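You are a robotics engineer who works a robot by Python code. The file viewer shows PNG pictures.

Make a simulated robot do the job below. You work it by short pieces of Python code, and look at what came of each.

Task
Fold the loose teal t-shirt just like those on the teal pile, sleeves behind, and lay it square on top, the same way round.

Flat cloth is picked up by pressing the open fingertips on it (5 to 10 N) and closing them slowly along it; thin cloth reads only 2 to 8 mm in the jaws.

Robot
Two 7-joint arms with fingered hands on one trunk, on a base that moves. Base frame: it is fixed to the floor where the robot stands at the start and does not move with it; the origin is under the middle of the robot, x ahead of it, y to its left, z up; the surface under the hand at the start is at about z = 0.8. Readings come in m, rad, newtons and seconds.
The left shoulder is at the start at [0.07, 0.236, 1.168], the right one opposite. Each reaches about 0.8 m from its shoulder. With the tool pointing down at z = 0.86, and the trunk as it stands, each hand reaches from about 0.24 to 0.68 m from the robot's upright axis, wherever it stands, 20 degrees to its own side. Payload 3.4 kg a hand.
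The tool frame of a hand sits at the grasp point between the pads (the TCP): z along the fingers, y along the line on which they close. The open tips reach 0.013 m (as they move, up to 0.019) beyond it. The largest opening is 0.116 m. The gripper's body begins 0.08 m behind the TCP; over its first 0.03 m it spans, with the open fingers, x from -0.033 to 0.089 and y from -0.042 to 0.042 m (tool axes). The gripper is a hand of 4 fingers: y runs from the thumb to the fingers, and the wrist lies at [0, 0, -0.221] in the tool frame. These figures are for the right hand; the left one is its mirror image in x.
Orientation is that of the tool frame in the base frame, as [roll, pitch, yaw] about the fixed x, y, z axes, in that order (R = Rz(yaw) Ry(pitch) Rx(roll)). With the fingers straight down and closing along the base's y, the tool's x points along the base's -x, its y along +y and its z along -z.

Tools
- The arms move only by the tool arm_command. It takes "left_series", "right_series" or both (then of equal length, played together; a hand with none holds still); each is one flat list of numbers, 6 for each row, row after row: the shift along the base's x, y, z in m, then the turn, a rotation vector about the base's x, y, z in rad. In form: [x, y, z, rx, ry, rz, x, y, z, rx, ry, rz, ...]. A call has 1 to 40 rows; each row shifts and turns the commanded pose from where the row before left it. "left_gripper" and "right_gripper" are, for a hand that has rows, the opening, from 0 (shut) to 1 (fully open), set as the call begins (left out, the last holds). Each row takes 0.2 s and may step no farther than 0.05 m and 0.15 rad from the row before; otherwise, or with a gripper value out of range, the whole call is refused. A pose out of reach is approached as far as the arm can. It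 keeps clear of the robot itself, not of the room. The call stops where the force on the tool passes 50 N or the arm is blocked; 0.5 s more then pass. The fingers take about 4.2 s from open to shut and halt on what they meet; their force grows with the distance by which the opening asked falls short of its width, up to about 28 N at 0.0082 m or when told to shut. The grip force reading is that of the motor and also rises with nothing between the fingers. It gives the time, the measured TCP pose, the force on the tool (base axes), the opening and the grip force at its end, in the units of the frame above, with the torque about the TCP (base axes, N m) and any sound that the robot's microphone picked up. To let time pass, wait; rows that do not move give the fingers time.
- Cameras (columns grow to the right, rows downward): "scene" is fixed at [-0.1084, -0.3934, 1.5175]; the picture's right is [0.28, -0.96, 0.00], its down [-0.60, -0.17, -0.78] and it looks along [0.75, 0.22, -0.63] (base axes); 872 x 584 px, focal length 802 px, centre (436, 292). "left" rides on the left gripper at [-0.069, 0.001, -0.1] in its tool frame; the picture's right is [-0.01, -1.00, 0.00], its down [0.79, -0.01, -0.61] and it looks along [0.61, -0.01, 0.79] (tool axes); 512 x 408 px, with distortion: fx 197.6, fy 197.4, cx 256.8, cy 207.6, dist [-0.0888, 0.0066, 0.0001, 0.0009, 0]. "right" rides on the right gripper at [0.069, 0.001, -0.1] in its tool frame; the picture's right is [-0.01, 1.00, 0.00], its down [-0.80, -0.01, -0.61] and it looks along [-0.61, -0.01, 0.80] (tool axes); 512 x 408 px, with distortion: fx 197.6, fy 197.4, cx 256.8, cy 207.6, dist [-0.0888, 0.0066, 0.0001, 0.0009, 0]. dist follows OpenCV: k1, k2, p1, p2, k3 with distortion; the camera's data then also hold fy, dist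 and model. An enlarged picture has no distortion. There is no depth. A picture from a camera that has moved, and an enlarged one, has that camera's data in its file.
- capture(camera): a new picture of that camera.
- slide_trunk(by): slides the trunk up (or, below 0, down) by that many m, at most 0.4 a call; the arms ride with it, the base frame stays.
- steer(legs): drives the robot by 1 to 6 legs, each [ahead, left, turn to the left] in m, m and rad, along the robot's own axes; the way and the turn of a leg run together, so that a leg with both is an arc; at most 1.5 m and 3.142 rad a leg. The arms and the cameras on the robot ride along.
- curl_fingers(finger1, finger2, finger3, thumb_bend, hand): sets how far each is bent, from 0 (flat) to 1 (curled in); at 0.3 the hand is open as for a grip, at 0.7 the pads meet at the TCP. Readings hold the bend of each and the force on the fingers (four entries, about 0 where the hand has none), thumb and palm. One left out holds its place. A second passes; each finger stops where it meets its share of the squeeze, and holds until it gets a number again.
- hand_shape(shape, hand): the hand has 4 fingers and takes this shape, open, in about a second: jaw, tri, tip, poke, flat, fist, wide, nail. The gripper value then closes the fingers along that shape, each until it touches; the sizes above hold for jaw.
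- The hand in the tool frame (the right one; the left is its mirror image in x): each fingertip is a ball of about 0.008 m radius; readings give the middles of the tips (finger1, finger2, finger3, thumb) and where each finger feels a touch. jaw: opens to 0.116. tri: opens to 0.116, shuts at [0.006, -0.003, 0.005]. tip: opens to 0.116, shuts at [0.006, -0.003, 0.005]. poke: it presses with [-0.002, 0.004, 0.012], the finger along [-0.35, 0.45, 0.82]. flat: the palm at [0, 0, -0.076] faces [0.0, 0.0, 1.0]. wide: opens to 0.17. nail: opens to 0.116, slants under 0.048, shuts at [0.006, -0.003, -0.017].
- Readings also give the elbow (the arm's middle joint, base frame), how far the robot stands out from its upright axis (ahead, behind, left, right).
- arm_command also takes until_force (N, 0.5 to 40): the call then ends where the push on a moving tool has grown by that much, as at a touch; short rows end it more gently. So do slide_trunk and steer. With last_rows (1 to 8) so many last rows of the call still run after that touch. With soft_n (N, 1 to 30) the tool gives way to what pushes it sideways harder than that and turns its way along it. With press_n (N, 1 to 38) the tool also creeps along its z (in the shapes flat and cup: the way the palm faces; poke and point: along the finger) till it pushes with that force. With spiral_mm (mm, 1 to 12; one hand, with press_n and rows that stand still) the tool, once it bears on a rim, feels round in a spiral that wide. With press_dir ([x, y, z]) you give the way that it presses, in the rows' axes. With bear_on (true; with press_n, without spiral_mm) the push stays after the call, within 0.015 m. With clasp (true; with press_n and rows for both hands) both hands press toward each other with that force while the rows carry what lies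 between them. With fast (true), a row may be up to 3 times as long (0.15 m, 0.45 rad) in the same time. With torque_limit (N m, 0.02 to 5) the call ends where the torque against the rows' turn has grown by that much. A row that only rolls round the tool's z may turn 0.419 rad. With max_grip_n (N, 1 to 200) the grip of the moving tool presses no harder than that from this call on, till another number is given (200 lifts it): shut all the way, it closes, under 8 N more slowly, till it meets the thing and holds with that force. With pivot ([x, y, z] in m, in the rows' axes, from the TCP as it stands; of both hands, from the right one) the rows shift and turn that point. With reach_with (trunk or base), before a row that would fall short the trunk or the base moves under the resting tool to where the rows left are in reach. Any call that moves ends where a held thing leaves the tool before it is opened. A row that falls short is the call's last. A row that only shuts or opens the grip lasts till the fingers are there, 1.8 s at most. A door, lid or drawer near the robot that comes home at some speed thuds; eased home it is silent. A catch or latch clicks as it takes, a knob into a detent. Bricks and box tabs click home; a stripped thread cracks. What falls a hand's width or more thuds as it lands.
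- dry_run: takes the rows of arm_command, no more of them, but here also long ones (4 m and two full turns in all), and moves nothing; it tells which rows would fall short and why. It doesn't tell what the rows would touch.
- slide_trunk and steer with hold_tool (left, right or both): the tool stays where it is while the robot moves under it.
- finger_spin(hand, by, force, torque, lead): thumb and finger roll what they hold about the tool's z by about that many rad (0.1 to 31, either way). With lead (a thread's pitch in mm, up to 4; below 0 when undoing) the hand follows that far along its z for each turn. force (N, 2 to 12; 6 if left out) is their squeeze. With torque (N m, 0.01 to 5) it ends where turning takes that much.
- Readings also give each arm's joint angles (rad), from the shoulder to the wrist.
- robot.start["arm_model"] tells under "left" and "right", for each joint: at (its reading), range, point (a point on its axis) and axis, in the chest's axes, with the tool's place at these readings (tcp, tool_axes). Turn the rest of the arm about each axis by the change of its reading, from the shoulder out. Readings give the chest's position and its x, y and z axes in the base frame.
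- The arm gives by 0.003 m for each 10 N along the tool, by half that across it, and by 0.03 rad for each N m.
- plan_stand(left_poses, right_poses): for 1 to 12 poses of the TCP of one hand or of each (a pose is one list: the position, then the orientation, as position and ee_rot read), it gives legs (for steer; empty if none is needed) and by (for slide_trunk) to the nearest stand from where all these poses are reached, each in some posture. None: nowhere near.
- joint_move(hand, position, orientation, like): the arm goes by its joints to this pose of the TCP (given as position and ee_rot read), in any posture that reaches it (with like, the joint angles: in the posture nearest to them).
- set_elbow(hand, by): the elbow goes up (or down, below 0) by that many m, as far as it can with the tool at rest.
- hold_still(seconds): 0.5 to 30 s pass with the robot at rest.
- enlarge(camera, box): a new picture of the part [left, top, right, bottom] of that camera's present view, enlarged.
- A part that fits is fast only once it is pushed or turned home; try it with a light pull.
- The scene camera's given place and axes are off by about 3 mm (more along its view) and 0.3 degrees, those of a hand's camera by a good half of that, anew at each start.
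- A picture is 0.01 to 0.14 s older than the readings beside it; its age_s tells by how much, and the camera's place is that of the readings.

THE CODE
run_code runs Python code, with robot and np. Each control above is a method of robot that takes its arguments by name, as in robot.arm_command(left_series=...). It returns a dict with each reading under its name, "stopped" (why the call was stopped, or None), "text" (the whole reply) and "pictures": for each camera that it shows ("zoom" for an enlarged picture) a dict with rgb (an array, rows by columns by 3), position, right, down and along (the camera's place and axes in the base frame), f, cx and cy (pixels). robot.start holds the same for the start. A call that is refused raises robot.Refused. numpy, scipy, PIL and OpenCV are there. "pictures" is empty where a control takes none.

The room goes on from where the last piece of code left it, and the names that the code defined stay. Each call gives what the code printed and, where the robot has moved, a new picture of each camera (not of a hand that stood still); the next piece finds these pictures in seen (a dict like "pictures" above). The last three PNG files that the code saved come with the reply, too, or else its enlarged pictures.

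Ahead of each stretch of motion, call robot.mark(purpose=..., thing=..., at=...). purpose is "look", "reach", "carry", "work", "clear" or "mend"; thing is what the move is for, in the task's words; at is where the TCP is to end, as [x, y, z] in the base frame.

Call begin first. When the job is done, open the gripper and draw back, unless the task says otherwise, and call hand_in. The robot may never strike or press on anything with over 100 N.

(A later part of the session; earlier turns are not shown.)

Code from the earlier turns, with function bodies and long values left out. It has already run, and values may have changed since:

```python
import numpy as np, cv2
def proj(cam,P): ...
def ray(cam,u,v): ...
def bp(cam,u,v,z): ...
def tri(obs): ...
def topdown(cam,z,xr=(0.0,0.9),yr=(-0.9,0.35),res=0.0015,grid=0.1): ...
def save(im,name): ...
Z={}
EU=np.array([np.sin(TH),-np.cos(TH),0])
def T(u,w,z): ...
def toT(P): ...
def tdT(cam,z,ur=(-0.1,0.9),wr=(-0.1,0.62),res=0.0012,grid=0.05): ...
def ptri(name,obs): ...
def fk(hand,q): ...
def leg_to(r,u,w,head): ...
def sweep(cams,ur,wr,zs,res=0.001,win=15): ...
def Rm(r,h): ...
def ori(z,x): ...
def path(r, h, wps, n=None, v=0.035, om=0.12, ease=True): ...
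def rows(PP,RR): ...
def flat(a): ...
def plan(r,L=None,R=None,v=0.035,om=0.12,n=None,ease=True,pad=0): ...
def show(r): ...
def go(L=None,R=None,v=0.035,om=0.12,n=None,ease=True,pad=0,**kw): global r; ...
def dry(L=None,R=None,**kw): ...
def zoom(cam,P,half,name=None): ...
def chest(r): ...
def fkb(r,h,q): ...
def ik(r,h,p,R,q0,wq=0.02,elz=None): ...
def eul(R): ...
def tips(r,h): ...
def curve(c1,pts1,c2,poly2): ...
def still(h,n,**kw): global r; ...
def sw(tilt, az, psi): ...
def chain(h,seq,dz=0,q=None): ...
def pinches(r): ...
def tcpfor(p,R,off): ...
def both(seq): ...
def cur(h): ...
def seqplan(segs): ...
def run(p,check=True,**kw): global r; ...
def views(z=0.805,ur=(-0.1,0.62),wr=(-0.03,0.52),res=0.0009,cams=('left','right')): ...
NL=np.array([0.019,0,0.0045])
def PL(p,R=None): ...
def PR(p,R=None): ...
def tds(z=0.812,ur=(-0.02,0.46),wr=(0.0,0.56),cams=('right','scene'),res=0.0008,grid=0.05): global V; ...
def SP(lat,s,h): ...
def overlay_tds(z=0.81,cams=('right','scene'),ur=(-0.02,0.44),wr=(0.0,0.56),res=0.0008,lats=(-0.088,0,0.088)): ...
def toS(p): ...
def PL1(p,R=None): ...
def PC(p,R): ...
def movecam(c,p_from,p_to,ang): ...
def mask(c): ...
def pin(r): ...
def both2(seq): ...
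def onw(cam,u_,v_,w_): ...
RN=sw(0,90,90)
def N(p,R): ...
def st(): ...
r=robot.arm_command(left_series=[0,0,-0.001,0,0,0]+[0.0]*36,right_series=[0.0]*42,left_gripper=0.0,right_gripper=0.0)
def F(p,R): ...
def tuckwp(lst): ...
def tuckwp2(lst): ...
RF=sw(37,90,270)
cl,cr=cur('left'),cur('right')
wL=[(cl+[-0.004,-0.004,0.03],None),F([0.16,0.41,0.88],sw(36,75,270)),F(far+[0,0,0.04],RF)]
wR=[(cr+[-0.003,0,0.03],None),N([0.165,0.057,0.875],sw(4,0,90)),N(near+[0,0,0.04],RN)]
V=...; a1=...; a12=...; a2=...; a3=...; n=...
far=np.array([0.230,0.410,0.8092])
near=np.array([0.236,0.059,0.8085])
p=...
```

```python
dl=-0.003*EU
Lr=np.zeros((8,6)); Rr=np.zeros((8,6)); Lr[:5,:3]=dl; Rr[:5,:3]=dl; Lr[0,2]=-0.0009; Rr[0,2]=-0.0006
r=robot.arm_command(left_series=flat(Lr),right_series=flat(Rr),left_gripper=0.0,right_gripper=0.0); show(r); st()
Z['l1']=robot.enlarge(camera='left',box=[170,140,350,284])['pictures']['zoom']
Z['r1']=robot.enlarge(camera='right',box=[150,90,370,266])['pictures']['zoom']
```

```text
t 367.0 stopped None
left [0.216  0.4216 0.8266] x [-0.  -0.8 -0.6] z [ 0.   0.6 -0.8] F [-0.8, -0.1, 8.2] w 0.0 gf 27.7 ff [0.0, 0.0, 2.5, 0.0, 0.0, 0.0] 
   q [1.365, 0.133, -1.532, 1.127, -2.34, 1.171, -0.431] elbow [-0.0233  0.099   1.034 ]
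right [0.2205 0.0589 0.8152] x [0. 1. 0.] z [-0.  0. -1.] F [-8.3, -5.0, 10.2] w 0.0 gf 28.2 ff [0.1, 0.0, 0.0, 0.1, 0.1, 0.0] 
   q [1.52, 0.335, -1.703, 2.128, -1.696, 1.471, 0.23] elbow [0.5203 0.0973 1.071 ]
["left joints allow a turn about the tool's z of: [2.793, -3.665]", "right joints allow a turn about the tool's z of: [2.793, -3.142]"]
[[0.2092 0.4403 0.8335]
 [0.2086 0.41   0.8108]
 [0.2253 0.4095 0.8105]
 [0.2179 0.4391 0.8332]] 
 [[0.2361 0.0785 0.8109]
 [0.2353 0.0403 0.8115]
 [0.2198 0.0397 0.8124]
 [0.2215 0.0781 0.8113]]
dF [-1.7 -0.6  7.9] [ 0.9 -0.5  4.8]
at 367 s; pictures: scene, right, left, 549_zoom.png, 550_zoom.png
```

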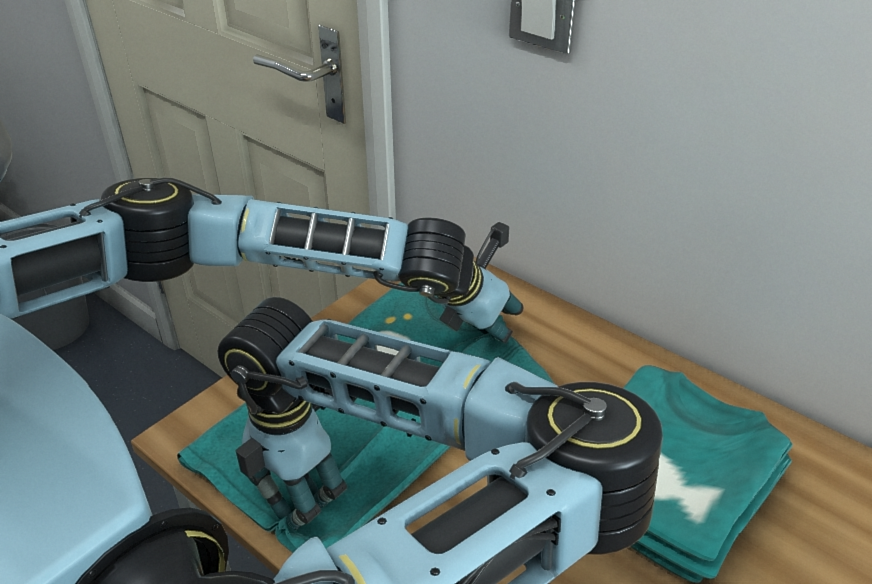

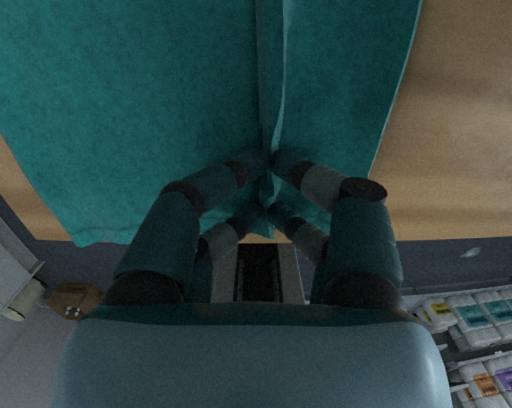

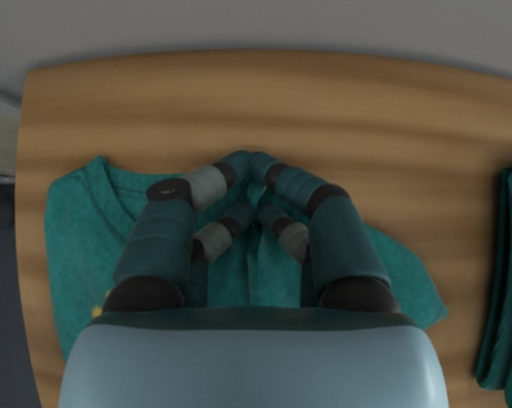

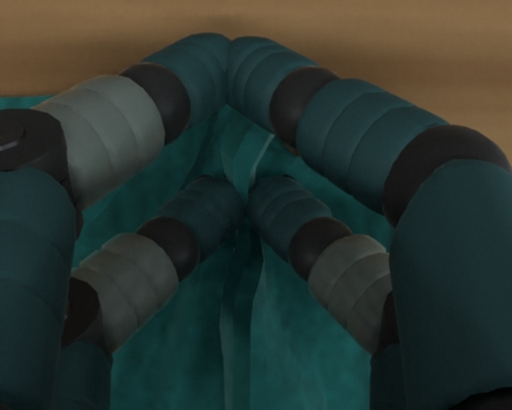

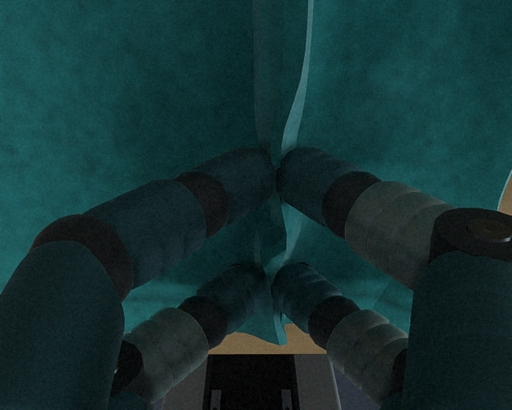

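```python
V0={c:robot.capture(camera=c)['pictures'][c] for c in ('scene','right','left')}
tl,tr=tips(r,'left'),tips(r,'right'); f0=(tl[1]+tl[2])/2; n0=tr.mean(0); print(f0,n0)
oF=Rm(r,'left').T@(T(*f0)-np.array(r['left_position'])); NC=Rm(r,'right').T@(T(*n0)-np.array(r['right_position'])); print(oF,NC)
lst=[(-0.014,0.018,-0.014,0.018,0.002,RF,RN),
     (-0.08,0.078,-0.08,0.078,0.004,RF,sw(3,180,90)),
     (-0.150,0.138,-0.152,0.135,0.004,RF,sw(7,180,90))]
wL,wR=tuckwp2(lst)
robot.mark(purpose="work",thing="loose teal t-shirt, fold right side and sleeve behind",at=[float(x) for x in T(*wL[-1][0])])
p=plan(r,L=wL,R=wR,v=0.02,pad=3)
if run(p):
    st()
    Z['l1']=robot.enlarge(camera='left',box=[160,160,350,312])['pictures']['zoom']
    Z['r1']=robot.enlarge(camera='right',box=[150,0,370,176])['pictures']['zoom']
```

```text
[0.21695 0.40975 0.81065] [0.228175 0.05915  0.811525]
[ 0.01902046 -0.0010068   0.00566438] [0.00023578 0.00765534 0.00367261]
rows 16
t 373.8 stopped None
left [0.0652 0.4267 0.9614] x [-0.  -0.8 -0.6] z [-0.   0.6 -0.8] F [-0.2, 0.6, -0.2] w 0.0 gf 28.5 ff [0.0, 0.0, 0.1, 0.1, 0.0, 0.1] 
   q [1.55, 0.583, -1.382, 1.454, -2.107, 1.321, -0.688] elbow [-0.1423  0.0741  1.089 ]
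right [0.0692 0.0548 0.949 ] x [0. 1. 0.] z [-0.12  0.   -0.99] F [-8.2, -4.5, 4.1] w 0.0 gf 27.9 ff [0.0, 0.0, 0.1, 0.0, 0.1, 0.1] 
   q [1.691, -0.122, -1.407, 1.672, -1.47, 1.588, 0.241] elbow [0.3953 0.096  1.125 ]
["left joints allow a turn about the tool's z of: [2.443, -4.189]", "right joints allow a turn about the tool's z of: [2.793, -3.142]"]
[[0.0584 0.4454 0.9684]
 [0.0588 0.4148 0.9448]
 [0.0745 0.4147 0.9453]
 [0.0671 0.4442 0.9681]] 
 [[0.0842 0.0744 0.9428]
 [0.0834 0.0362 0.9436]
 [0.0682 0.0356 0.9464]
 [0.069  0.0741 0.9462]]
dF [-1.1  0.1 -0.5] [ 1.   0.  -1.3]
at 374 s; pictures: scene, right, left, 557_zoom.png, 558_zoom.png
```

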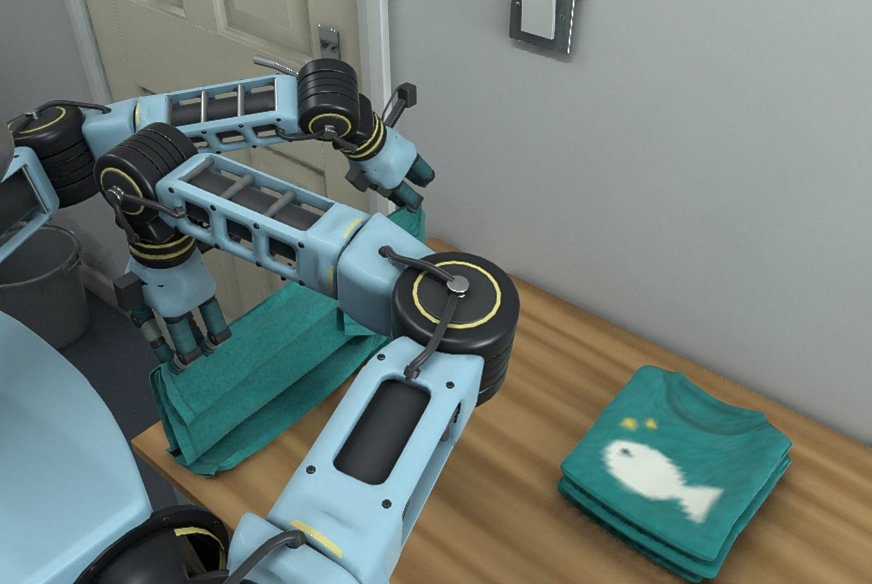

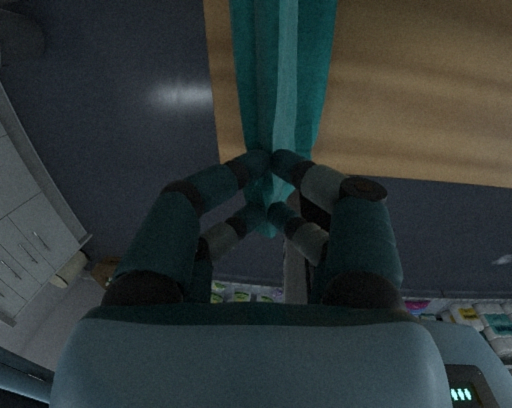

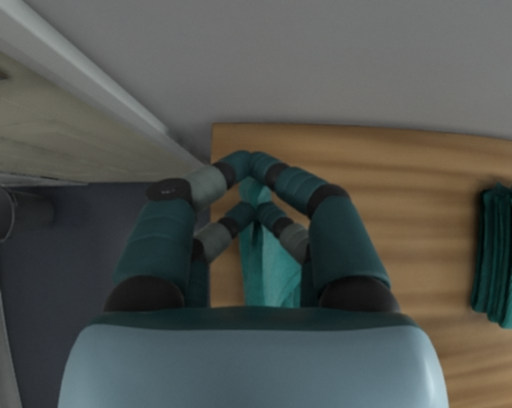

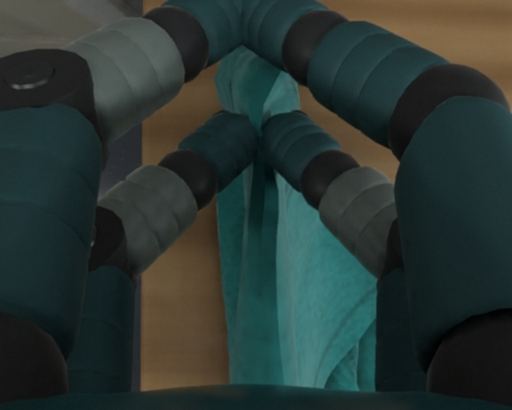

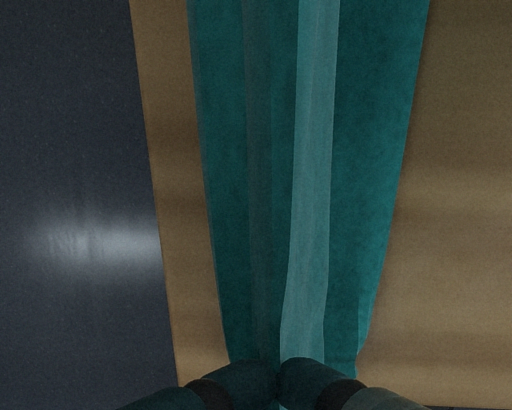

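```python
Z['s1']=robot.enlarge(camera='scene',box=[130,260,450,490])['pictures']['zoom']
Z['s2']=robot.enlarge(camera='scene',box=[300,280,420,360])['pictures']['zoom']
ims=[robot.enlarge(camera='left',box=[225,215,335,310])['pictures']['zoom'] for _ in range(2)]
Z['l2']=ims[0]
```

```text
at 376 s; pictures: 561_zoom.png, 562_zoom.png, 563_zoom.png
```

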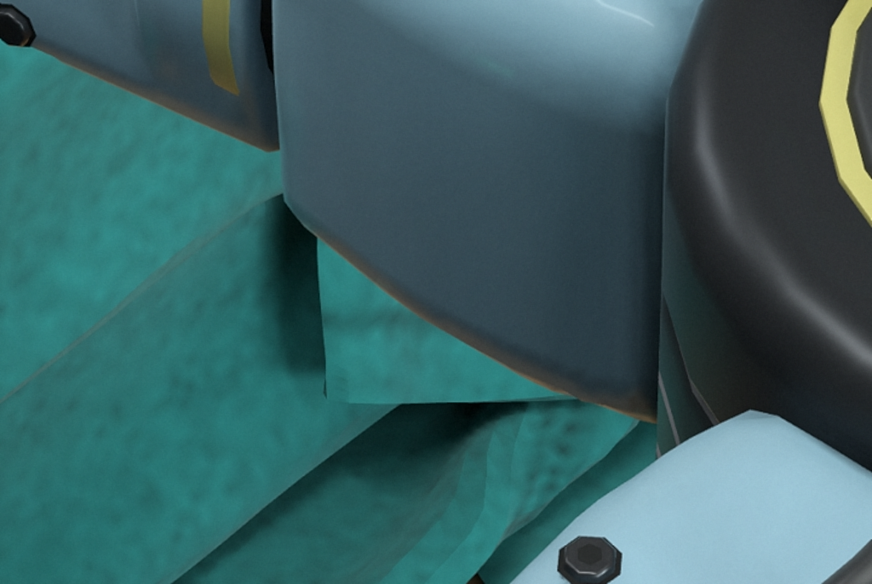

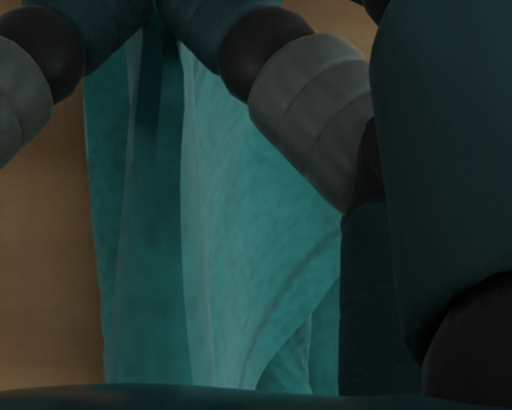

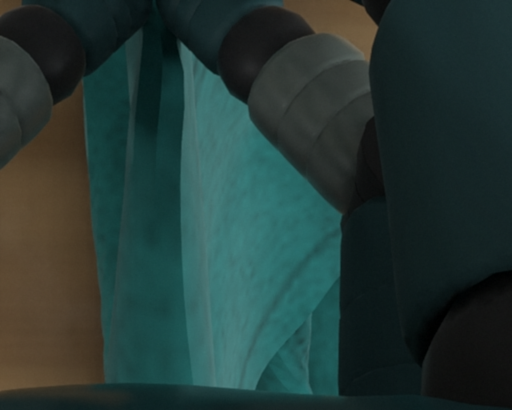

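```python
curve(Z['s2'],[(400,403),(480,401),(575,399)],Z['l2'],[(240,420),(255,385),(280,345),(310,310),(340,275),(380,235)])
for px in [(327,400)]:
    print([toT(bp(Z['s2'],*px,zz)) for zz in (0.83,0.85,0.87)])
print('left flap edge',[toT(bp(Z['r1'],*px,0.808)) for px in [(358,355),(395,210),(428,5)]])
print('belly',[[toT(bp(Z['r1'],*px,zz)) for px in [(230,360),(190,5)]] for zz in (0.82,0.85)])
print('belly far',[[toT(bp(Z['l2'],*px,zz)) for px in [(85,85),(105,380)]] for zz in (0.82,0.85)])
save(Z['s1']['rgb'],'a.png')
```

```text
(400, 403) [0.0941 0.2783 0.8264] [array([0.3, 0. ]), array([-0.1,  0. ])]
(480, 401) [0.1015 0.2908 0.8225] [array([0.5, 0. ]), array([-0.2,  0.1])]
(575, 399) [0.1121 0.304  0.82  ] [array([0.4, 0. ]), array([-0.1,  0.1])]
[array([0.0867, 0.2678, 0.83  ]), array([0.1037, 0.2528, 0.85  ]), array([0.1207, 0.2378, 0.87  ])]
left flap edge [array([0.1211, 0.0361, 0.808 ]), array([0.1275, 0.1112, 0.808 ]), array([0.1257, 0.1787, 0.808 ])]
belly [[array([0.0418, 0.0346, 0.82  ]), array([0.0316, 0.1795, 0.82  ])], [array([0.0471, 0.0463, 0.85  ]), array([0.0383, 0.1721, 0.85  ])]]
belly far [[array([0.0438, 0.3819, 0.82  ]), array([0.0508, 0.2867, 0.82  ])], [array([0.0462, 0.3864, 0.85  ]), array([0.0524, 0.302 , 0.85  ])]]
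at 376 s; pictures: a.png
```

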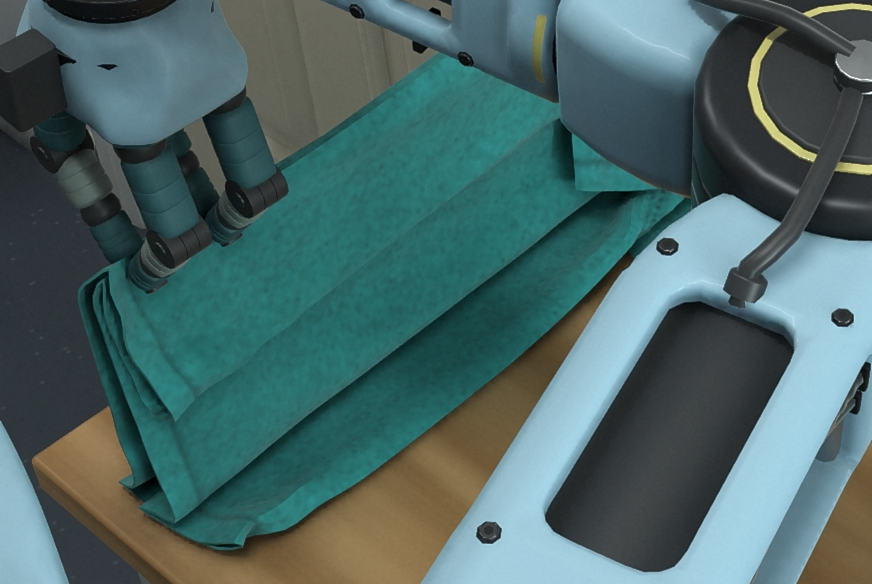

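```python
lst=[(-0.163,0.157,-0.160,0.150,0.004,RF,sw(8,180,90)),
     (-0.152,0.132,-0.150,0.130,0.004,RF,sw(8,180,90)),
     (-0.105,0.090,-0.105,0.090,0.004,sw(38,93,270),sw(9,180,90)),
     (-0.063,0.050,-0.063,0.050,0.004,sw(39,97,270),sw(10,180,90)),
     (-0.032,0.027,-0.032,0.027,0.004,sw(40,101,270),sw(11,180,90)),
     (-0.012,0.019,-0.012,0.019,0.003,sw(41,104,270),sw(12,180,90))]
wL,wR=tuckwp2(lst)
robot.mark(purpose="work",thing="loose teal t-shirt, fold right side and sleeve behind",at=[float(x) for x in T(*wL[-1][0])])
p=seqplan([dict(L=wL[:1],R=wR[:1],v=0.012,pad=1),dict(L=wL[1:],R=wR[1:],v=0.016,pad=2)])
def look3(z=0.812,ur=(0.0,0.40)):
    global V
    V={c:robot.capture(camera=c)['pictures'][c] for c in ('scene','right','left')}
    a1=tdT(V['left'],z,ur,(0.24,0.50),0.0006,0.02); a2=tdT(V['right'],z,ur,(-0.02,0.24),0.0006,0.02)
    a3=tdT(V['scene'],z,ur,(-0.02,0.50),0.0006,0.02)
    a12=np.vstack([a1,a2]); n=min(len(a12),len(a3))
    save(np.hstack([a12[:n],a3[:n]]),'a.png')
if run(p):
    st(); look3()
```

```text
rows 24
t 382.1 stopped None
left [0.2057 0.4238 0.8467] x [-0.06 -0.77 -0.64] z [-0.16  0.64 -0.75] F [-0.1, 1.3, 0.3] w 0.0 gf 28.3 ff [0.0, 0.1, 0.1, 0.0, 0.1, 0.0] 
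   q [1.419, 0.07, -1.587, 1.101, -2.405, 1.311, -0.401] elbow [-0.0057  0.1013  1.047 ]
right [0.2095 0.0561 0.8362] x [ 0.  1. -0.] z [-0.2  -0.   -0.98] F [-7.8, -4.6, 4.6] w 0.0 gf 28.1 ff [0.1, 0.1, 0.1, 0.0, 0.0, 0.0] 
   q [1.478, 0.478, -1.62, 2.243, -1.733, 1.351, 0.201] elbow [0.5573 0.0852 1.064 ]
["left joints allow a turn about the tool's z of: [2.793, -3.665]", "right joints allow a turn about the tool's z of: [2.793, -3.142]"]
[[0.1992 0.4417 0.8556]
 [0.1974 0.4124 0.8307]
 [0.213  0.4131 0.8287]
 [0.2078 0.4411 0.8539]] 
 [[0.2239 0.0757 0.8287]
 [0.2233 0.0375 0.8297]
 [0.2083 0.0369 0.8338]
 [0.209  0.0754 0.8334]]
dF [-1.   0.8  0. ] [ 1.4 -0.1 -0.8]
at 382 s; pictures: scene, right, left, a.png
```

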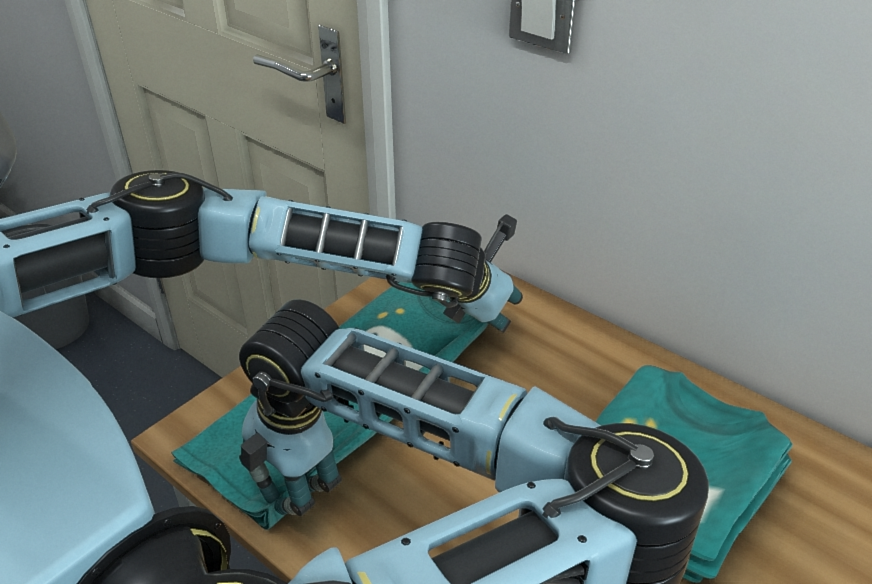

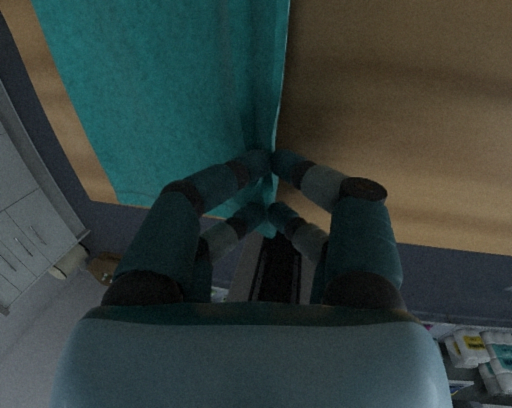

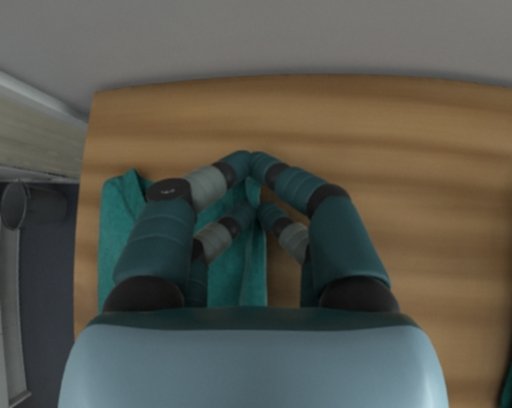

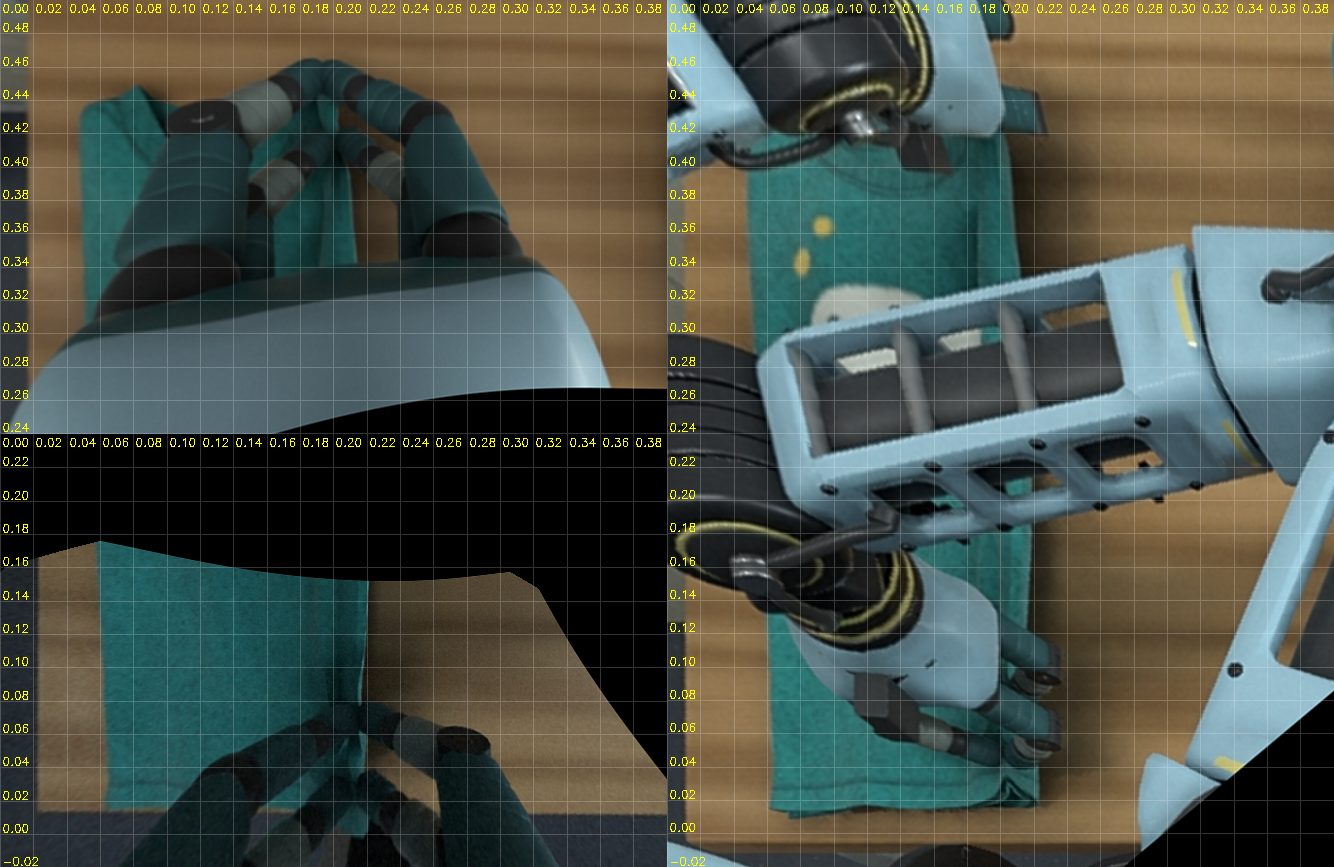

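```python
wL,wR=tuckwp2([(0.001,0.016,0.0,0.015,0.003,sw(41,105,270),sw(13,180,90))])
p=plan(r,L=wL,R=wR,v=0.006,pad=1)
if run(p):
    st(); look3()
    Z['s1']=robot.enlarge(camera='scene',box=[160,400,400,560])['pictures']['zoom']
    save(Z['s1']['rgb'],'b.png')
```

```text
rows 5
t 385.8 stopped None
left [0.2193 0.4238 0.8432] x [-0.06 -0.77 -0.63] z [-0.17  0.64 -0.75] F [0.6, 1.2, 0.2] w 0.0 gf 27.9 ff [0.0, 0.0, 0.0, 0.1, 0.0, 0.1] 
   q [1.415, 0.005, -1.595, 1.028, -2.407, 1.309, -0.408] elbow [0.0122 0.1004 1.046 ]
right [0.221  0.0555 0.8314] x [-0.  1.  0.] z [-0.23  0.   -0.97] F [-8.3, -3.8, 5.2] w 0.0 gf 27.7 ff [0.1, 0.1, 0.1, 0.0, 0.0, 0.0] 
   q [1.461, 0.548, -1.63, 2.29, -1.766, 1.319, 0.182] elbow [0.5752 0.0767 1.06  ]
["left joints allow a turn about the tool's z of: [2.793, -3.665]", "right joints allow a turn about the tool's z of: [3.142, -3.142]"]
[[0.2128 0.4417 0.8522]
 [0.2108 0.4123 0.8273]
 [0.2263 0.413  0.8251]
 [0.2214 0.441  0.8504]] 
 [[0.2352 0.0752 0.8236]
 [0.2346 0.037  0.8244]
 [0.2198 0.0363 0.8289]
 [0.2204 0.0748 0.8287]]
dF [-0.3  0.7 -0.1] [ 0.9  0.7 -0.2]
at 387 s; pictures: scene, right, left, a.png, b.png
```

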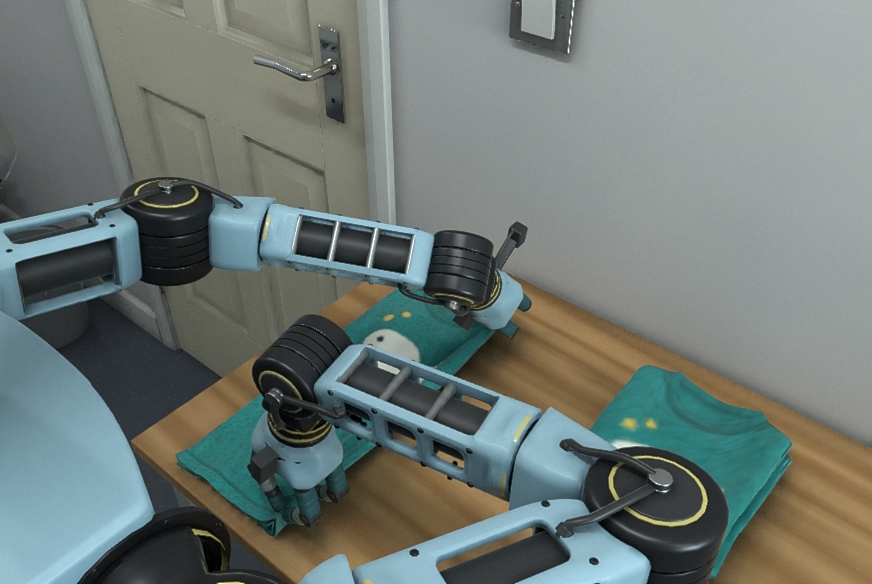

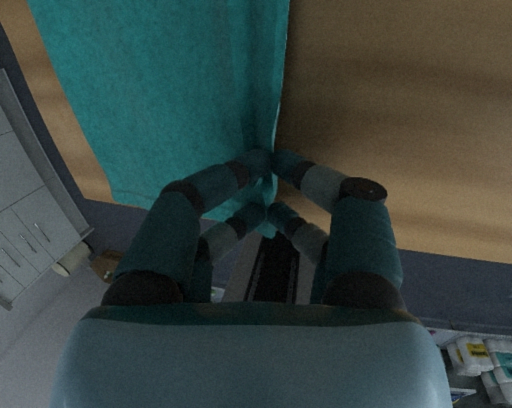

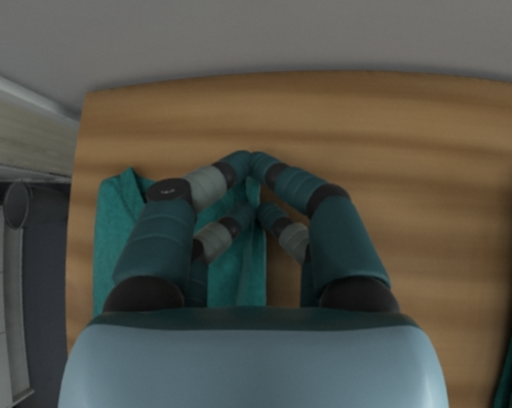

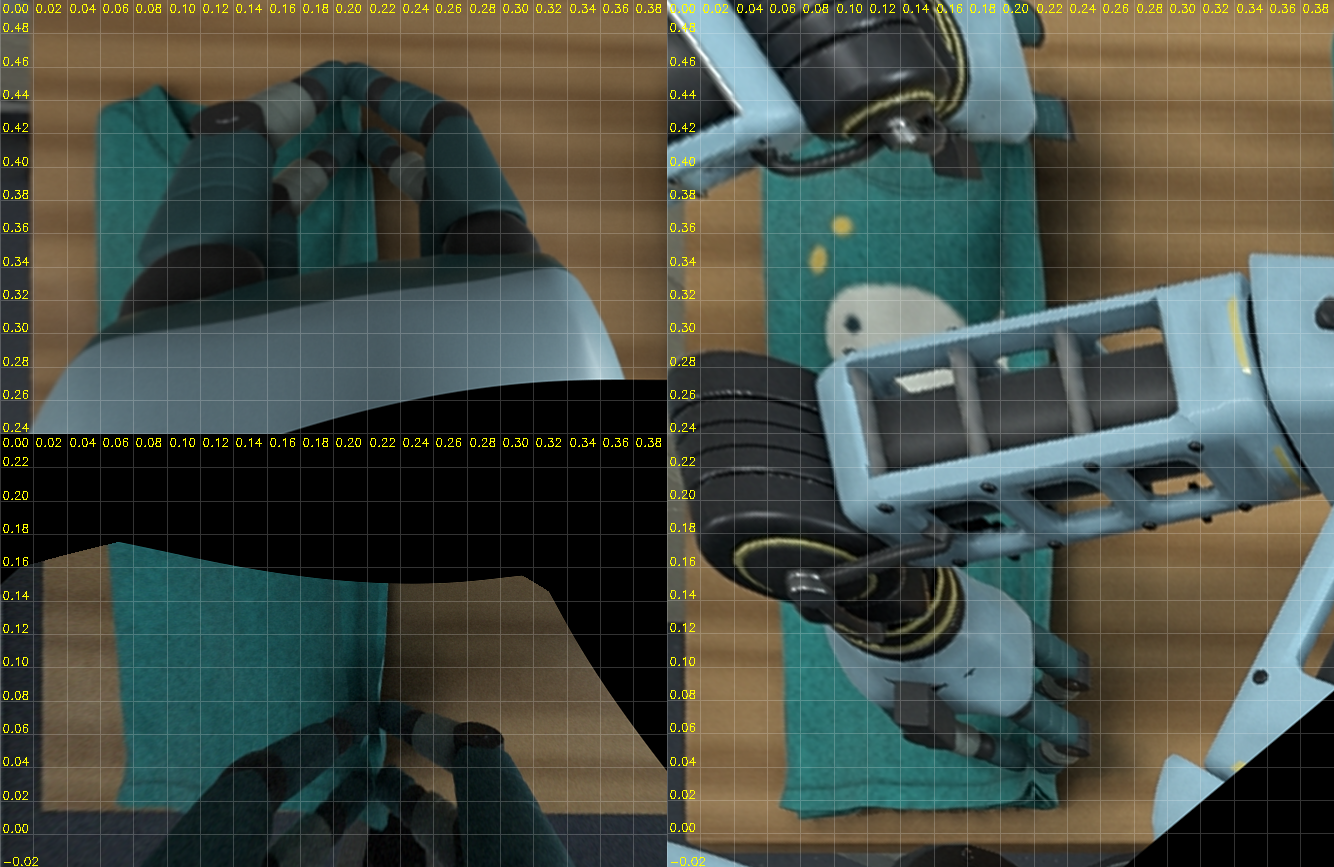

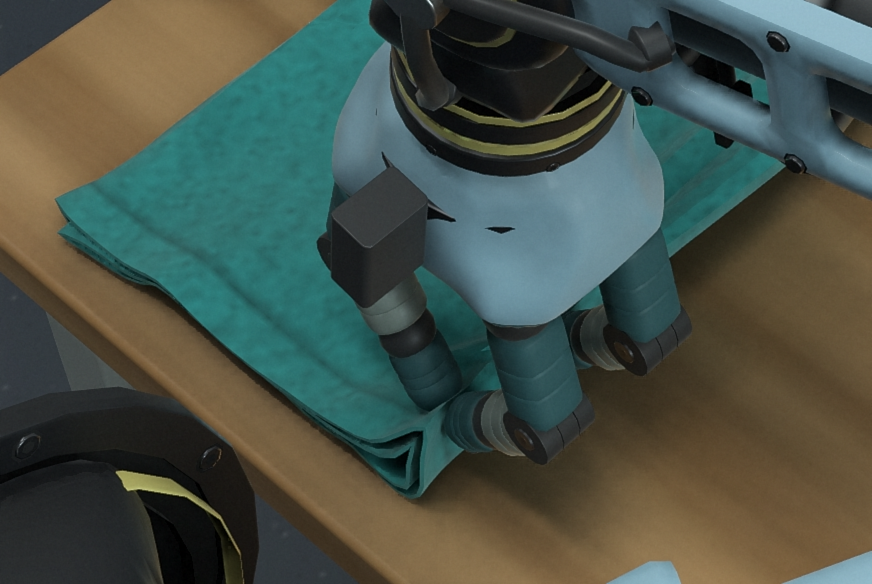

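```python
robot.mark(purpose="clear",thing="loose teal t-shirt",at=[float(x) for x in r['left_position']])
still(['left','right'],5,left_gripper=0.33,right_gripper=0.33); st(); look3()
Z['s1']=robot.enlarge(camera='scene',box=[160,400,400,560])['pictures']['zoom']
save(Z['s1']['rgb'],'b.png')
```

```text
t 388.6 stopped None
left [0.2193 0.4238 0.8432] x [-0.06 -0.77 -0.63] z [-0.17  0.64 -0.75] F [1.1, 1.0, 0.6] w 0.0381 gf 0.0 ff [0.0, 0.0, 0.1, 0.1, 0.0, 0.1] 
   q [1.415, 0.005, -1.595, 1.028, -2.407, 1.309, -0.408] elbow [0.0122 0.1004 1.046 ]
right [0.2215 0.0555 0.8313] x [-0.  1.  0.] z [-0.23  0.   -0.97] F [-8.7, -4.0, 5.0] w 0.0384 gf 0.1 ff [0.0, 0.0, 0.1, 0.0, 0.0, 0.1] 
   q [1.461, 0.55, -1.63, 2.292, -1.766, 1.319, 0.18] elbow [0.5752 0.0767 1.06  ]
["left joints allow a turn about the tool's z of: [2.793, -3.665]", "right joints allow a turn about the tool's z of: [3.142, -3.142]"]
[[0.193  0.4403 0.8564]
 [0.1909 0.4106 0.833 ]
 [0.2452 0.4126 0.8231]
 [0.2464 0.4422 0.846 ]] 
 [[0.248  0.0748 0.8202]
 [0.2471 0.0361 0.8201]
 [0.1946 0.0365 0.8322]
 [0.194  0.0745 0.8325]]
dF [0.2 0.5 0.3] [ 0.5  0.5 -0.4]
at 389 s; pictures: scene, right, left, a.png, b.png
```

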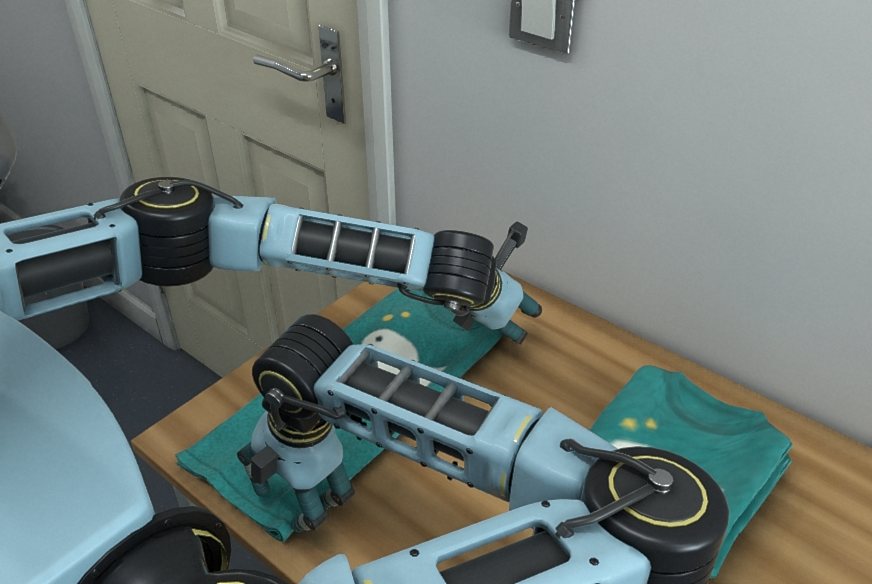

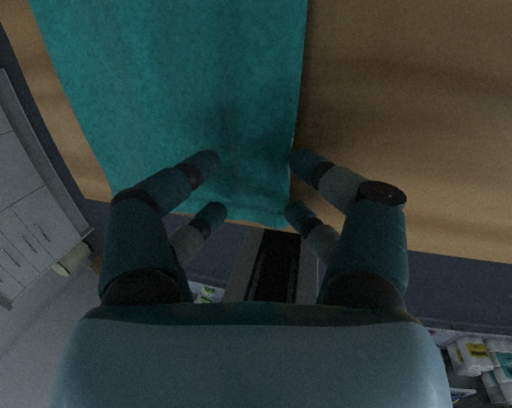

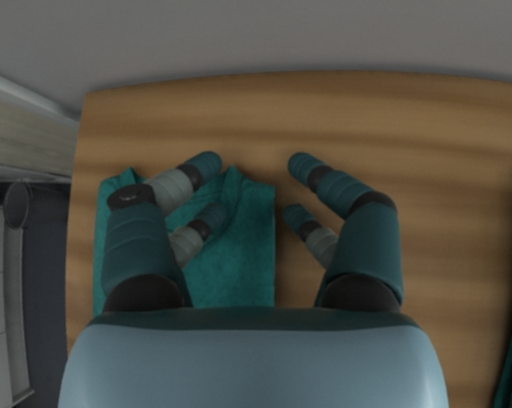

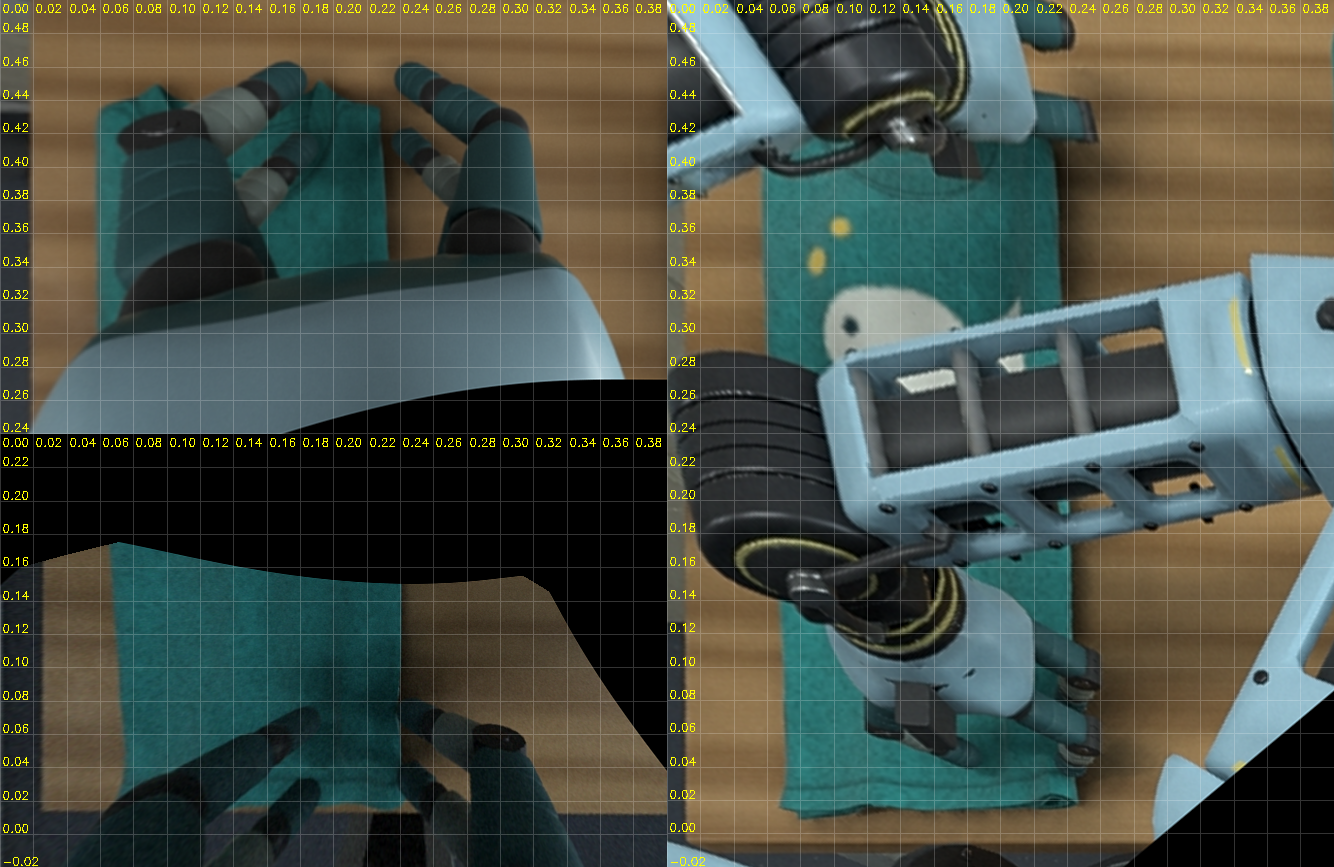

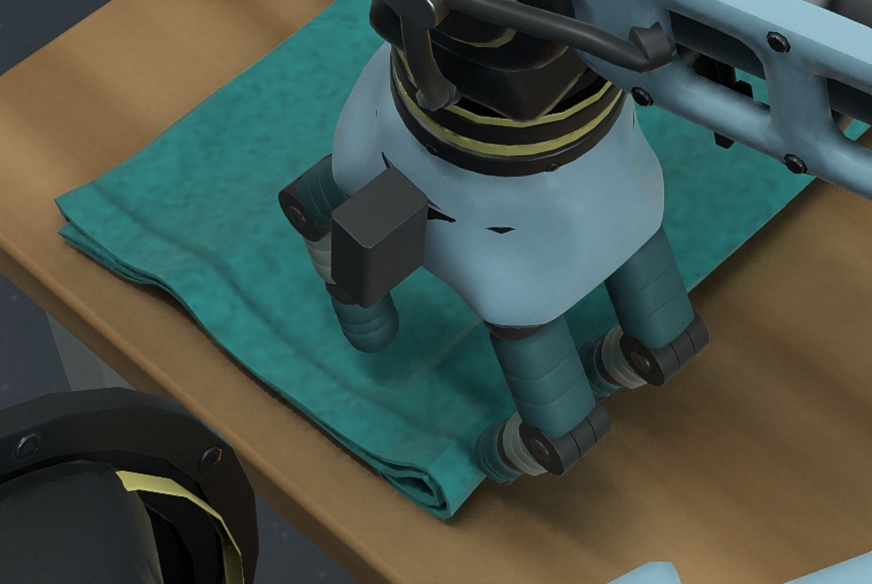

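```python
zp=robot.enlarge(camera='scene',box=[690,390,840,530])['pictures']['zoom']
c=V0['left']; save(cv2.resize(np.clip(c['rgb'][150:400,440:512].astype(float)*1.8,0,255).astype(np.uint8),None,fx=3.5,fy=3.5,interpolation=cv2.INTER_CUBIC),'a.png')
save(np.clip(zp['rgb'].astype(float)*1.4,0,255).astype(np.uint8),'b.png')
print([k for k in Z]); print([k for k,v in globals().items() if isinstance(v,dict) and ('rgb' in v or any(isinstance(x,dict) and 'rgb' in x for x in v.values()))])
```

```text
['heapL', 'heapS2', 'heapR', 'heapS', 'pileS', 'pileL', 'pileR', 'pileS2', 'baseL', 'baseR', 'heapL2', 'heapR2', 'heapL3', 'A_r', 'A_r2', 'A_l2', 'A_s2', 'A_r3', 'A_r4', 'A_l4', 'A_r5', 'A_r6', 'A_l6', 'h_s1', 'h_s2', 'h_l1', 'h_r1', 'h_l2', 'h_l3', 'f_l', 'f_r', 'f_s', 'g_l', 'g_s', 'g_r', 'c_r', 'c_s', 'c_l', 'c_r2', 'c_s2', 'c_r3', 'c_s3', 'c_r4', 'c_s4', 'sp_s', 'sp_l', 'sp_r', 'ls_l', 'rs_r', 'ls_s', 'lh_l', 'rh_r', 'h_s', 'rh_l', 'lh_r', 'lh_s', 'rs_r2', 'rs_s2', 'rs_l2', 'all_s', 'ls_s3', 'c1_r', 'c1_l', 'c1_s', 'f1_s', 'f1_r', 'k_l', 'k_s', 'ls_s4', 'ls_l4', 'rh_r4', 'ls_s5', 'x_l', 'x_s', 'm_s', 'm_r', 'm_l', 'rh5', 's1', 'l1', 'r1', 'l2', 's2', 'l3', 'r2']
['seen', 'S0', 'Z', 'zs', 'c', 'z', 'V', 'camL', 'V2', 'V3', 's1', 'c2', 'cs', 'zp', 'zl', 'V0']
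at 389 s; pictures: a.png, b.png
```

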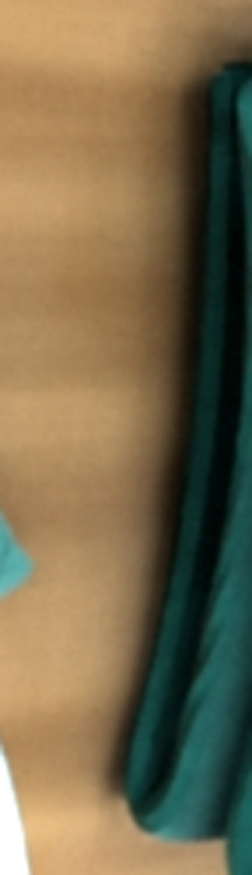

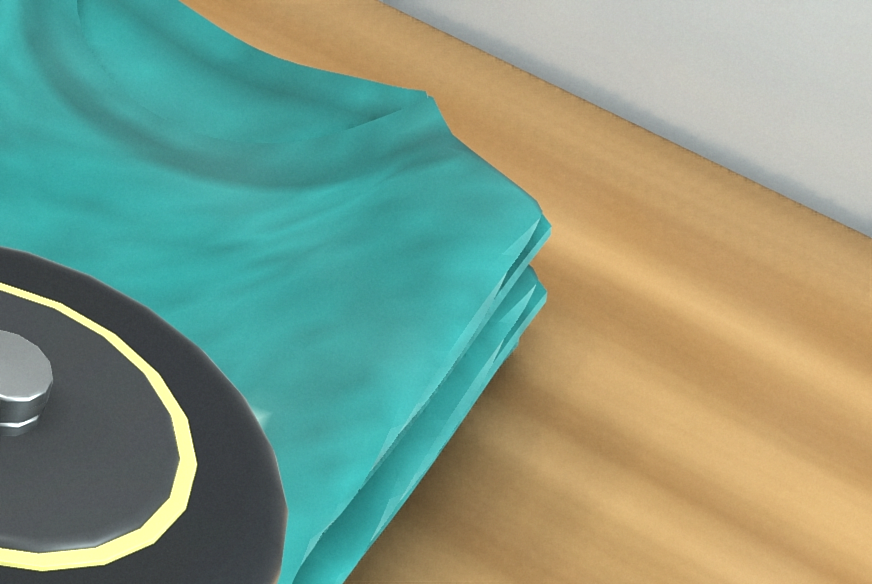

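```python
ims=[]
for k in ('pileL','pileR'):
    print(k,toT(Z[k]['position'])); ims.append(np.clip(Z[k]['rgb'].astype(float)*1.4,0,255).astype(np.uint8))
h=min(i.shape[0] for i in ims)
save(cv2.resize(np.hstack([i[:h] for i in ims]),None,fx=1.4,fy=1.4,interpolation=cv2.INTER_CUBIC),'a.png')
for px in [(540,210),(549,230),(533,268),(546,293)]:
    print(px,[toT(bp(zp,*px,zz)) for zz in (0.868,0.855,0.845,0.83)])
```

```text
pileL [0.0869 0.138  1.1547]
pileR [0.5606 0.0963 1.2481]
(540, 210) [array([0.596 , 0.4219, 0.868 ]), array([0.5945, 0.4353, 0.855 ]), array([0.5933, 0.4456, 0.845 ]), array([0.5916, 0.461 , 0.83  ])]
(549, 230) [array([0.6002, 0.4169, 0.868 ]), array([0.5988, 0.4302, 0.855 ]), array([0.5977, 0.4404, 0.845 ]), array([0.596 , 0.4557, 0.83  ])]
(533, 268) [array([0.6017, 0.4023, 0.868 ]), array([0.6003, 0.4153, 0.855 ]), array([0.5993, 0.4253, 0.845 ]), array([0.5977, 0.4403, 0.83  ])]
(546, 293) [array([0.6072, 0.3966, 0.868 ]), array([0.6059, 0.4095, 0.855 ]), array([0.6049, 0.4194, 0.845 ]), array([0.6034, 0.4343, 0.83  ])]
at 389 s; pictures: a.png
```

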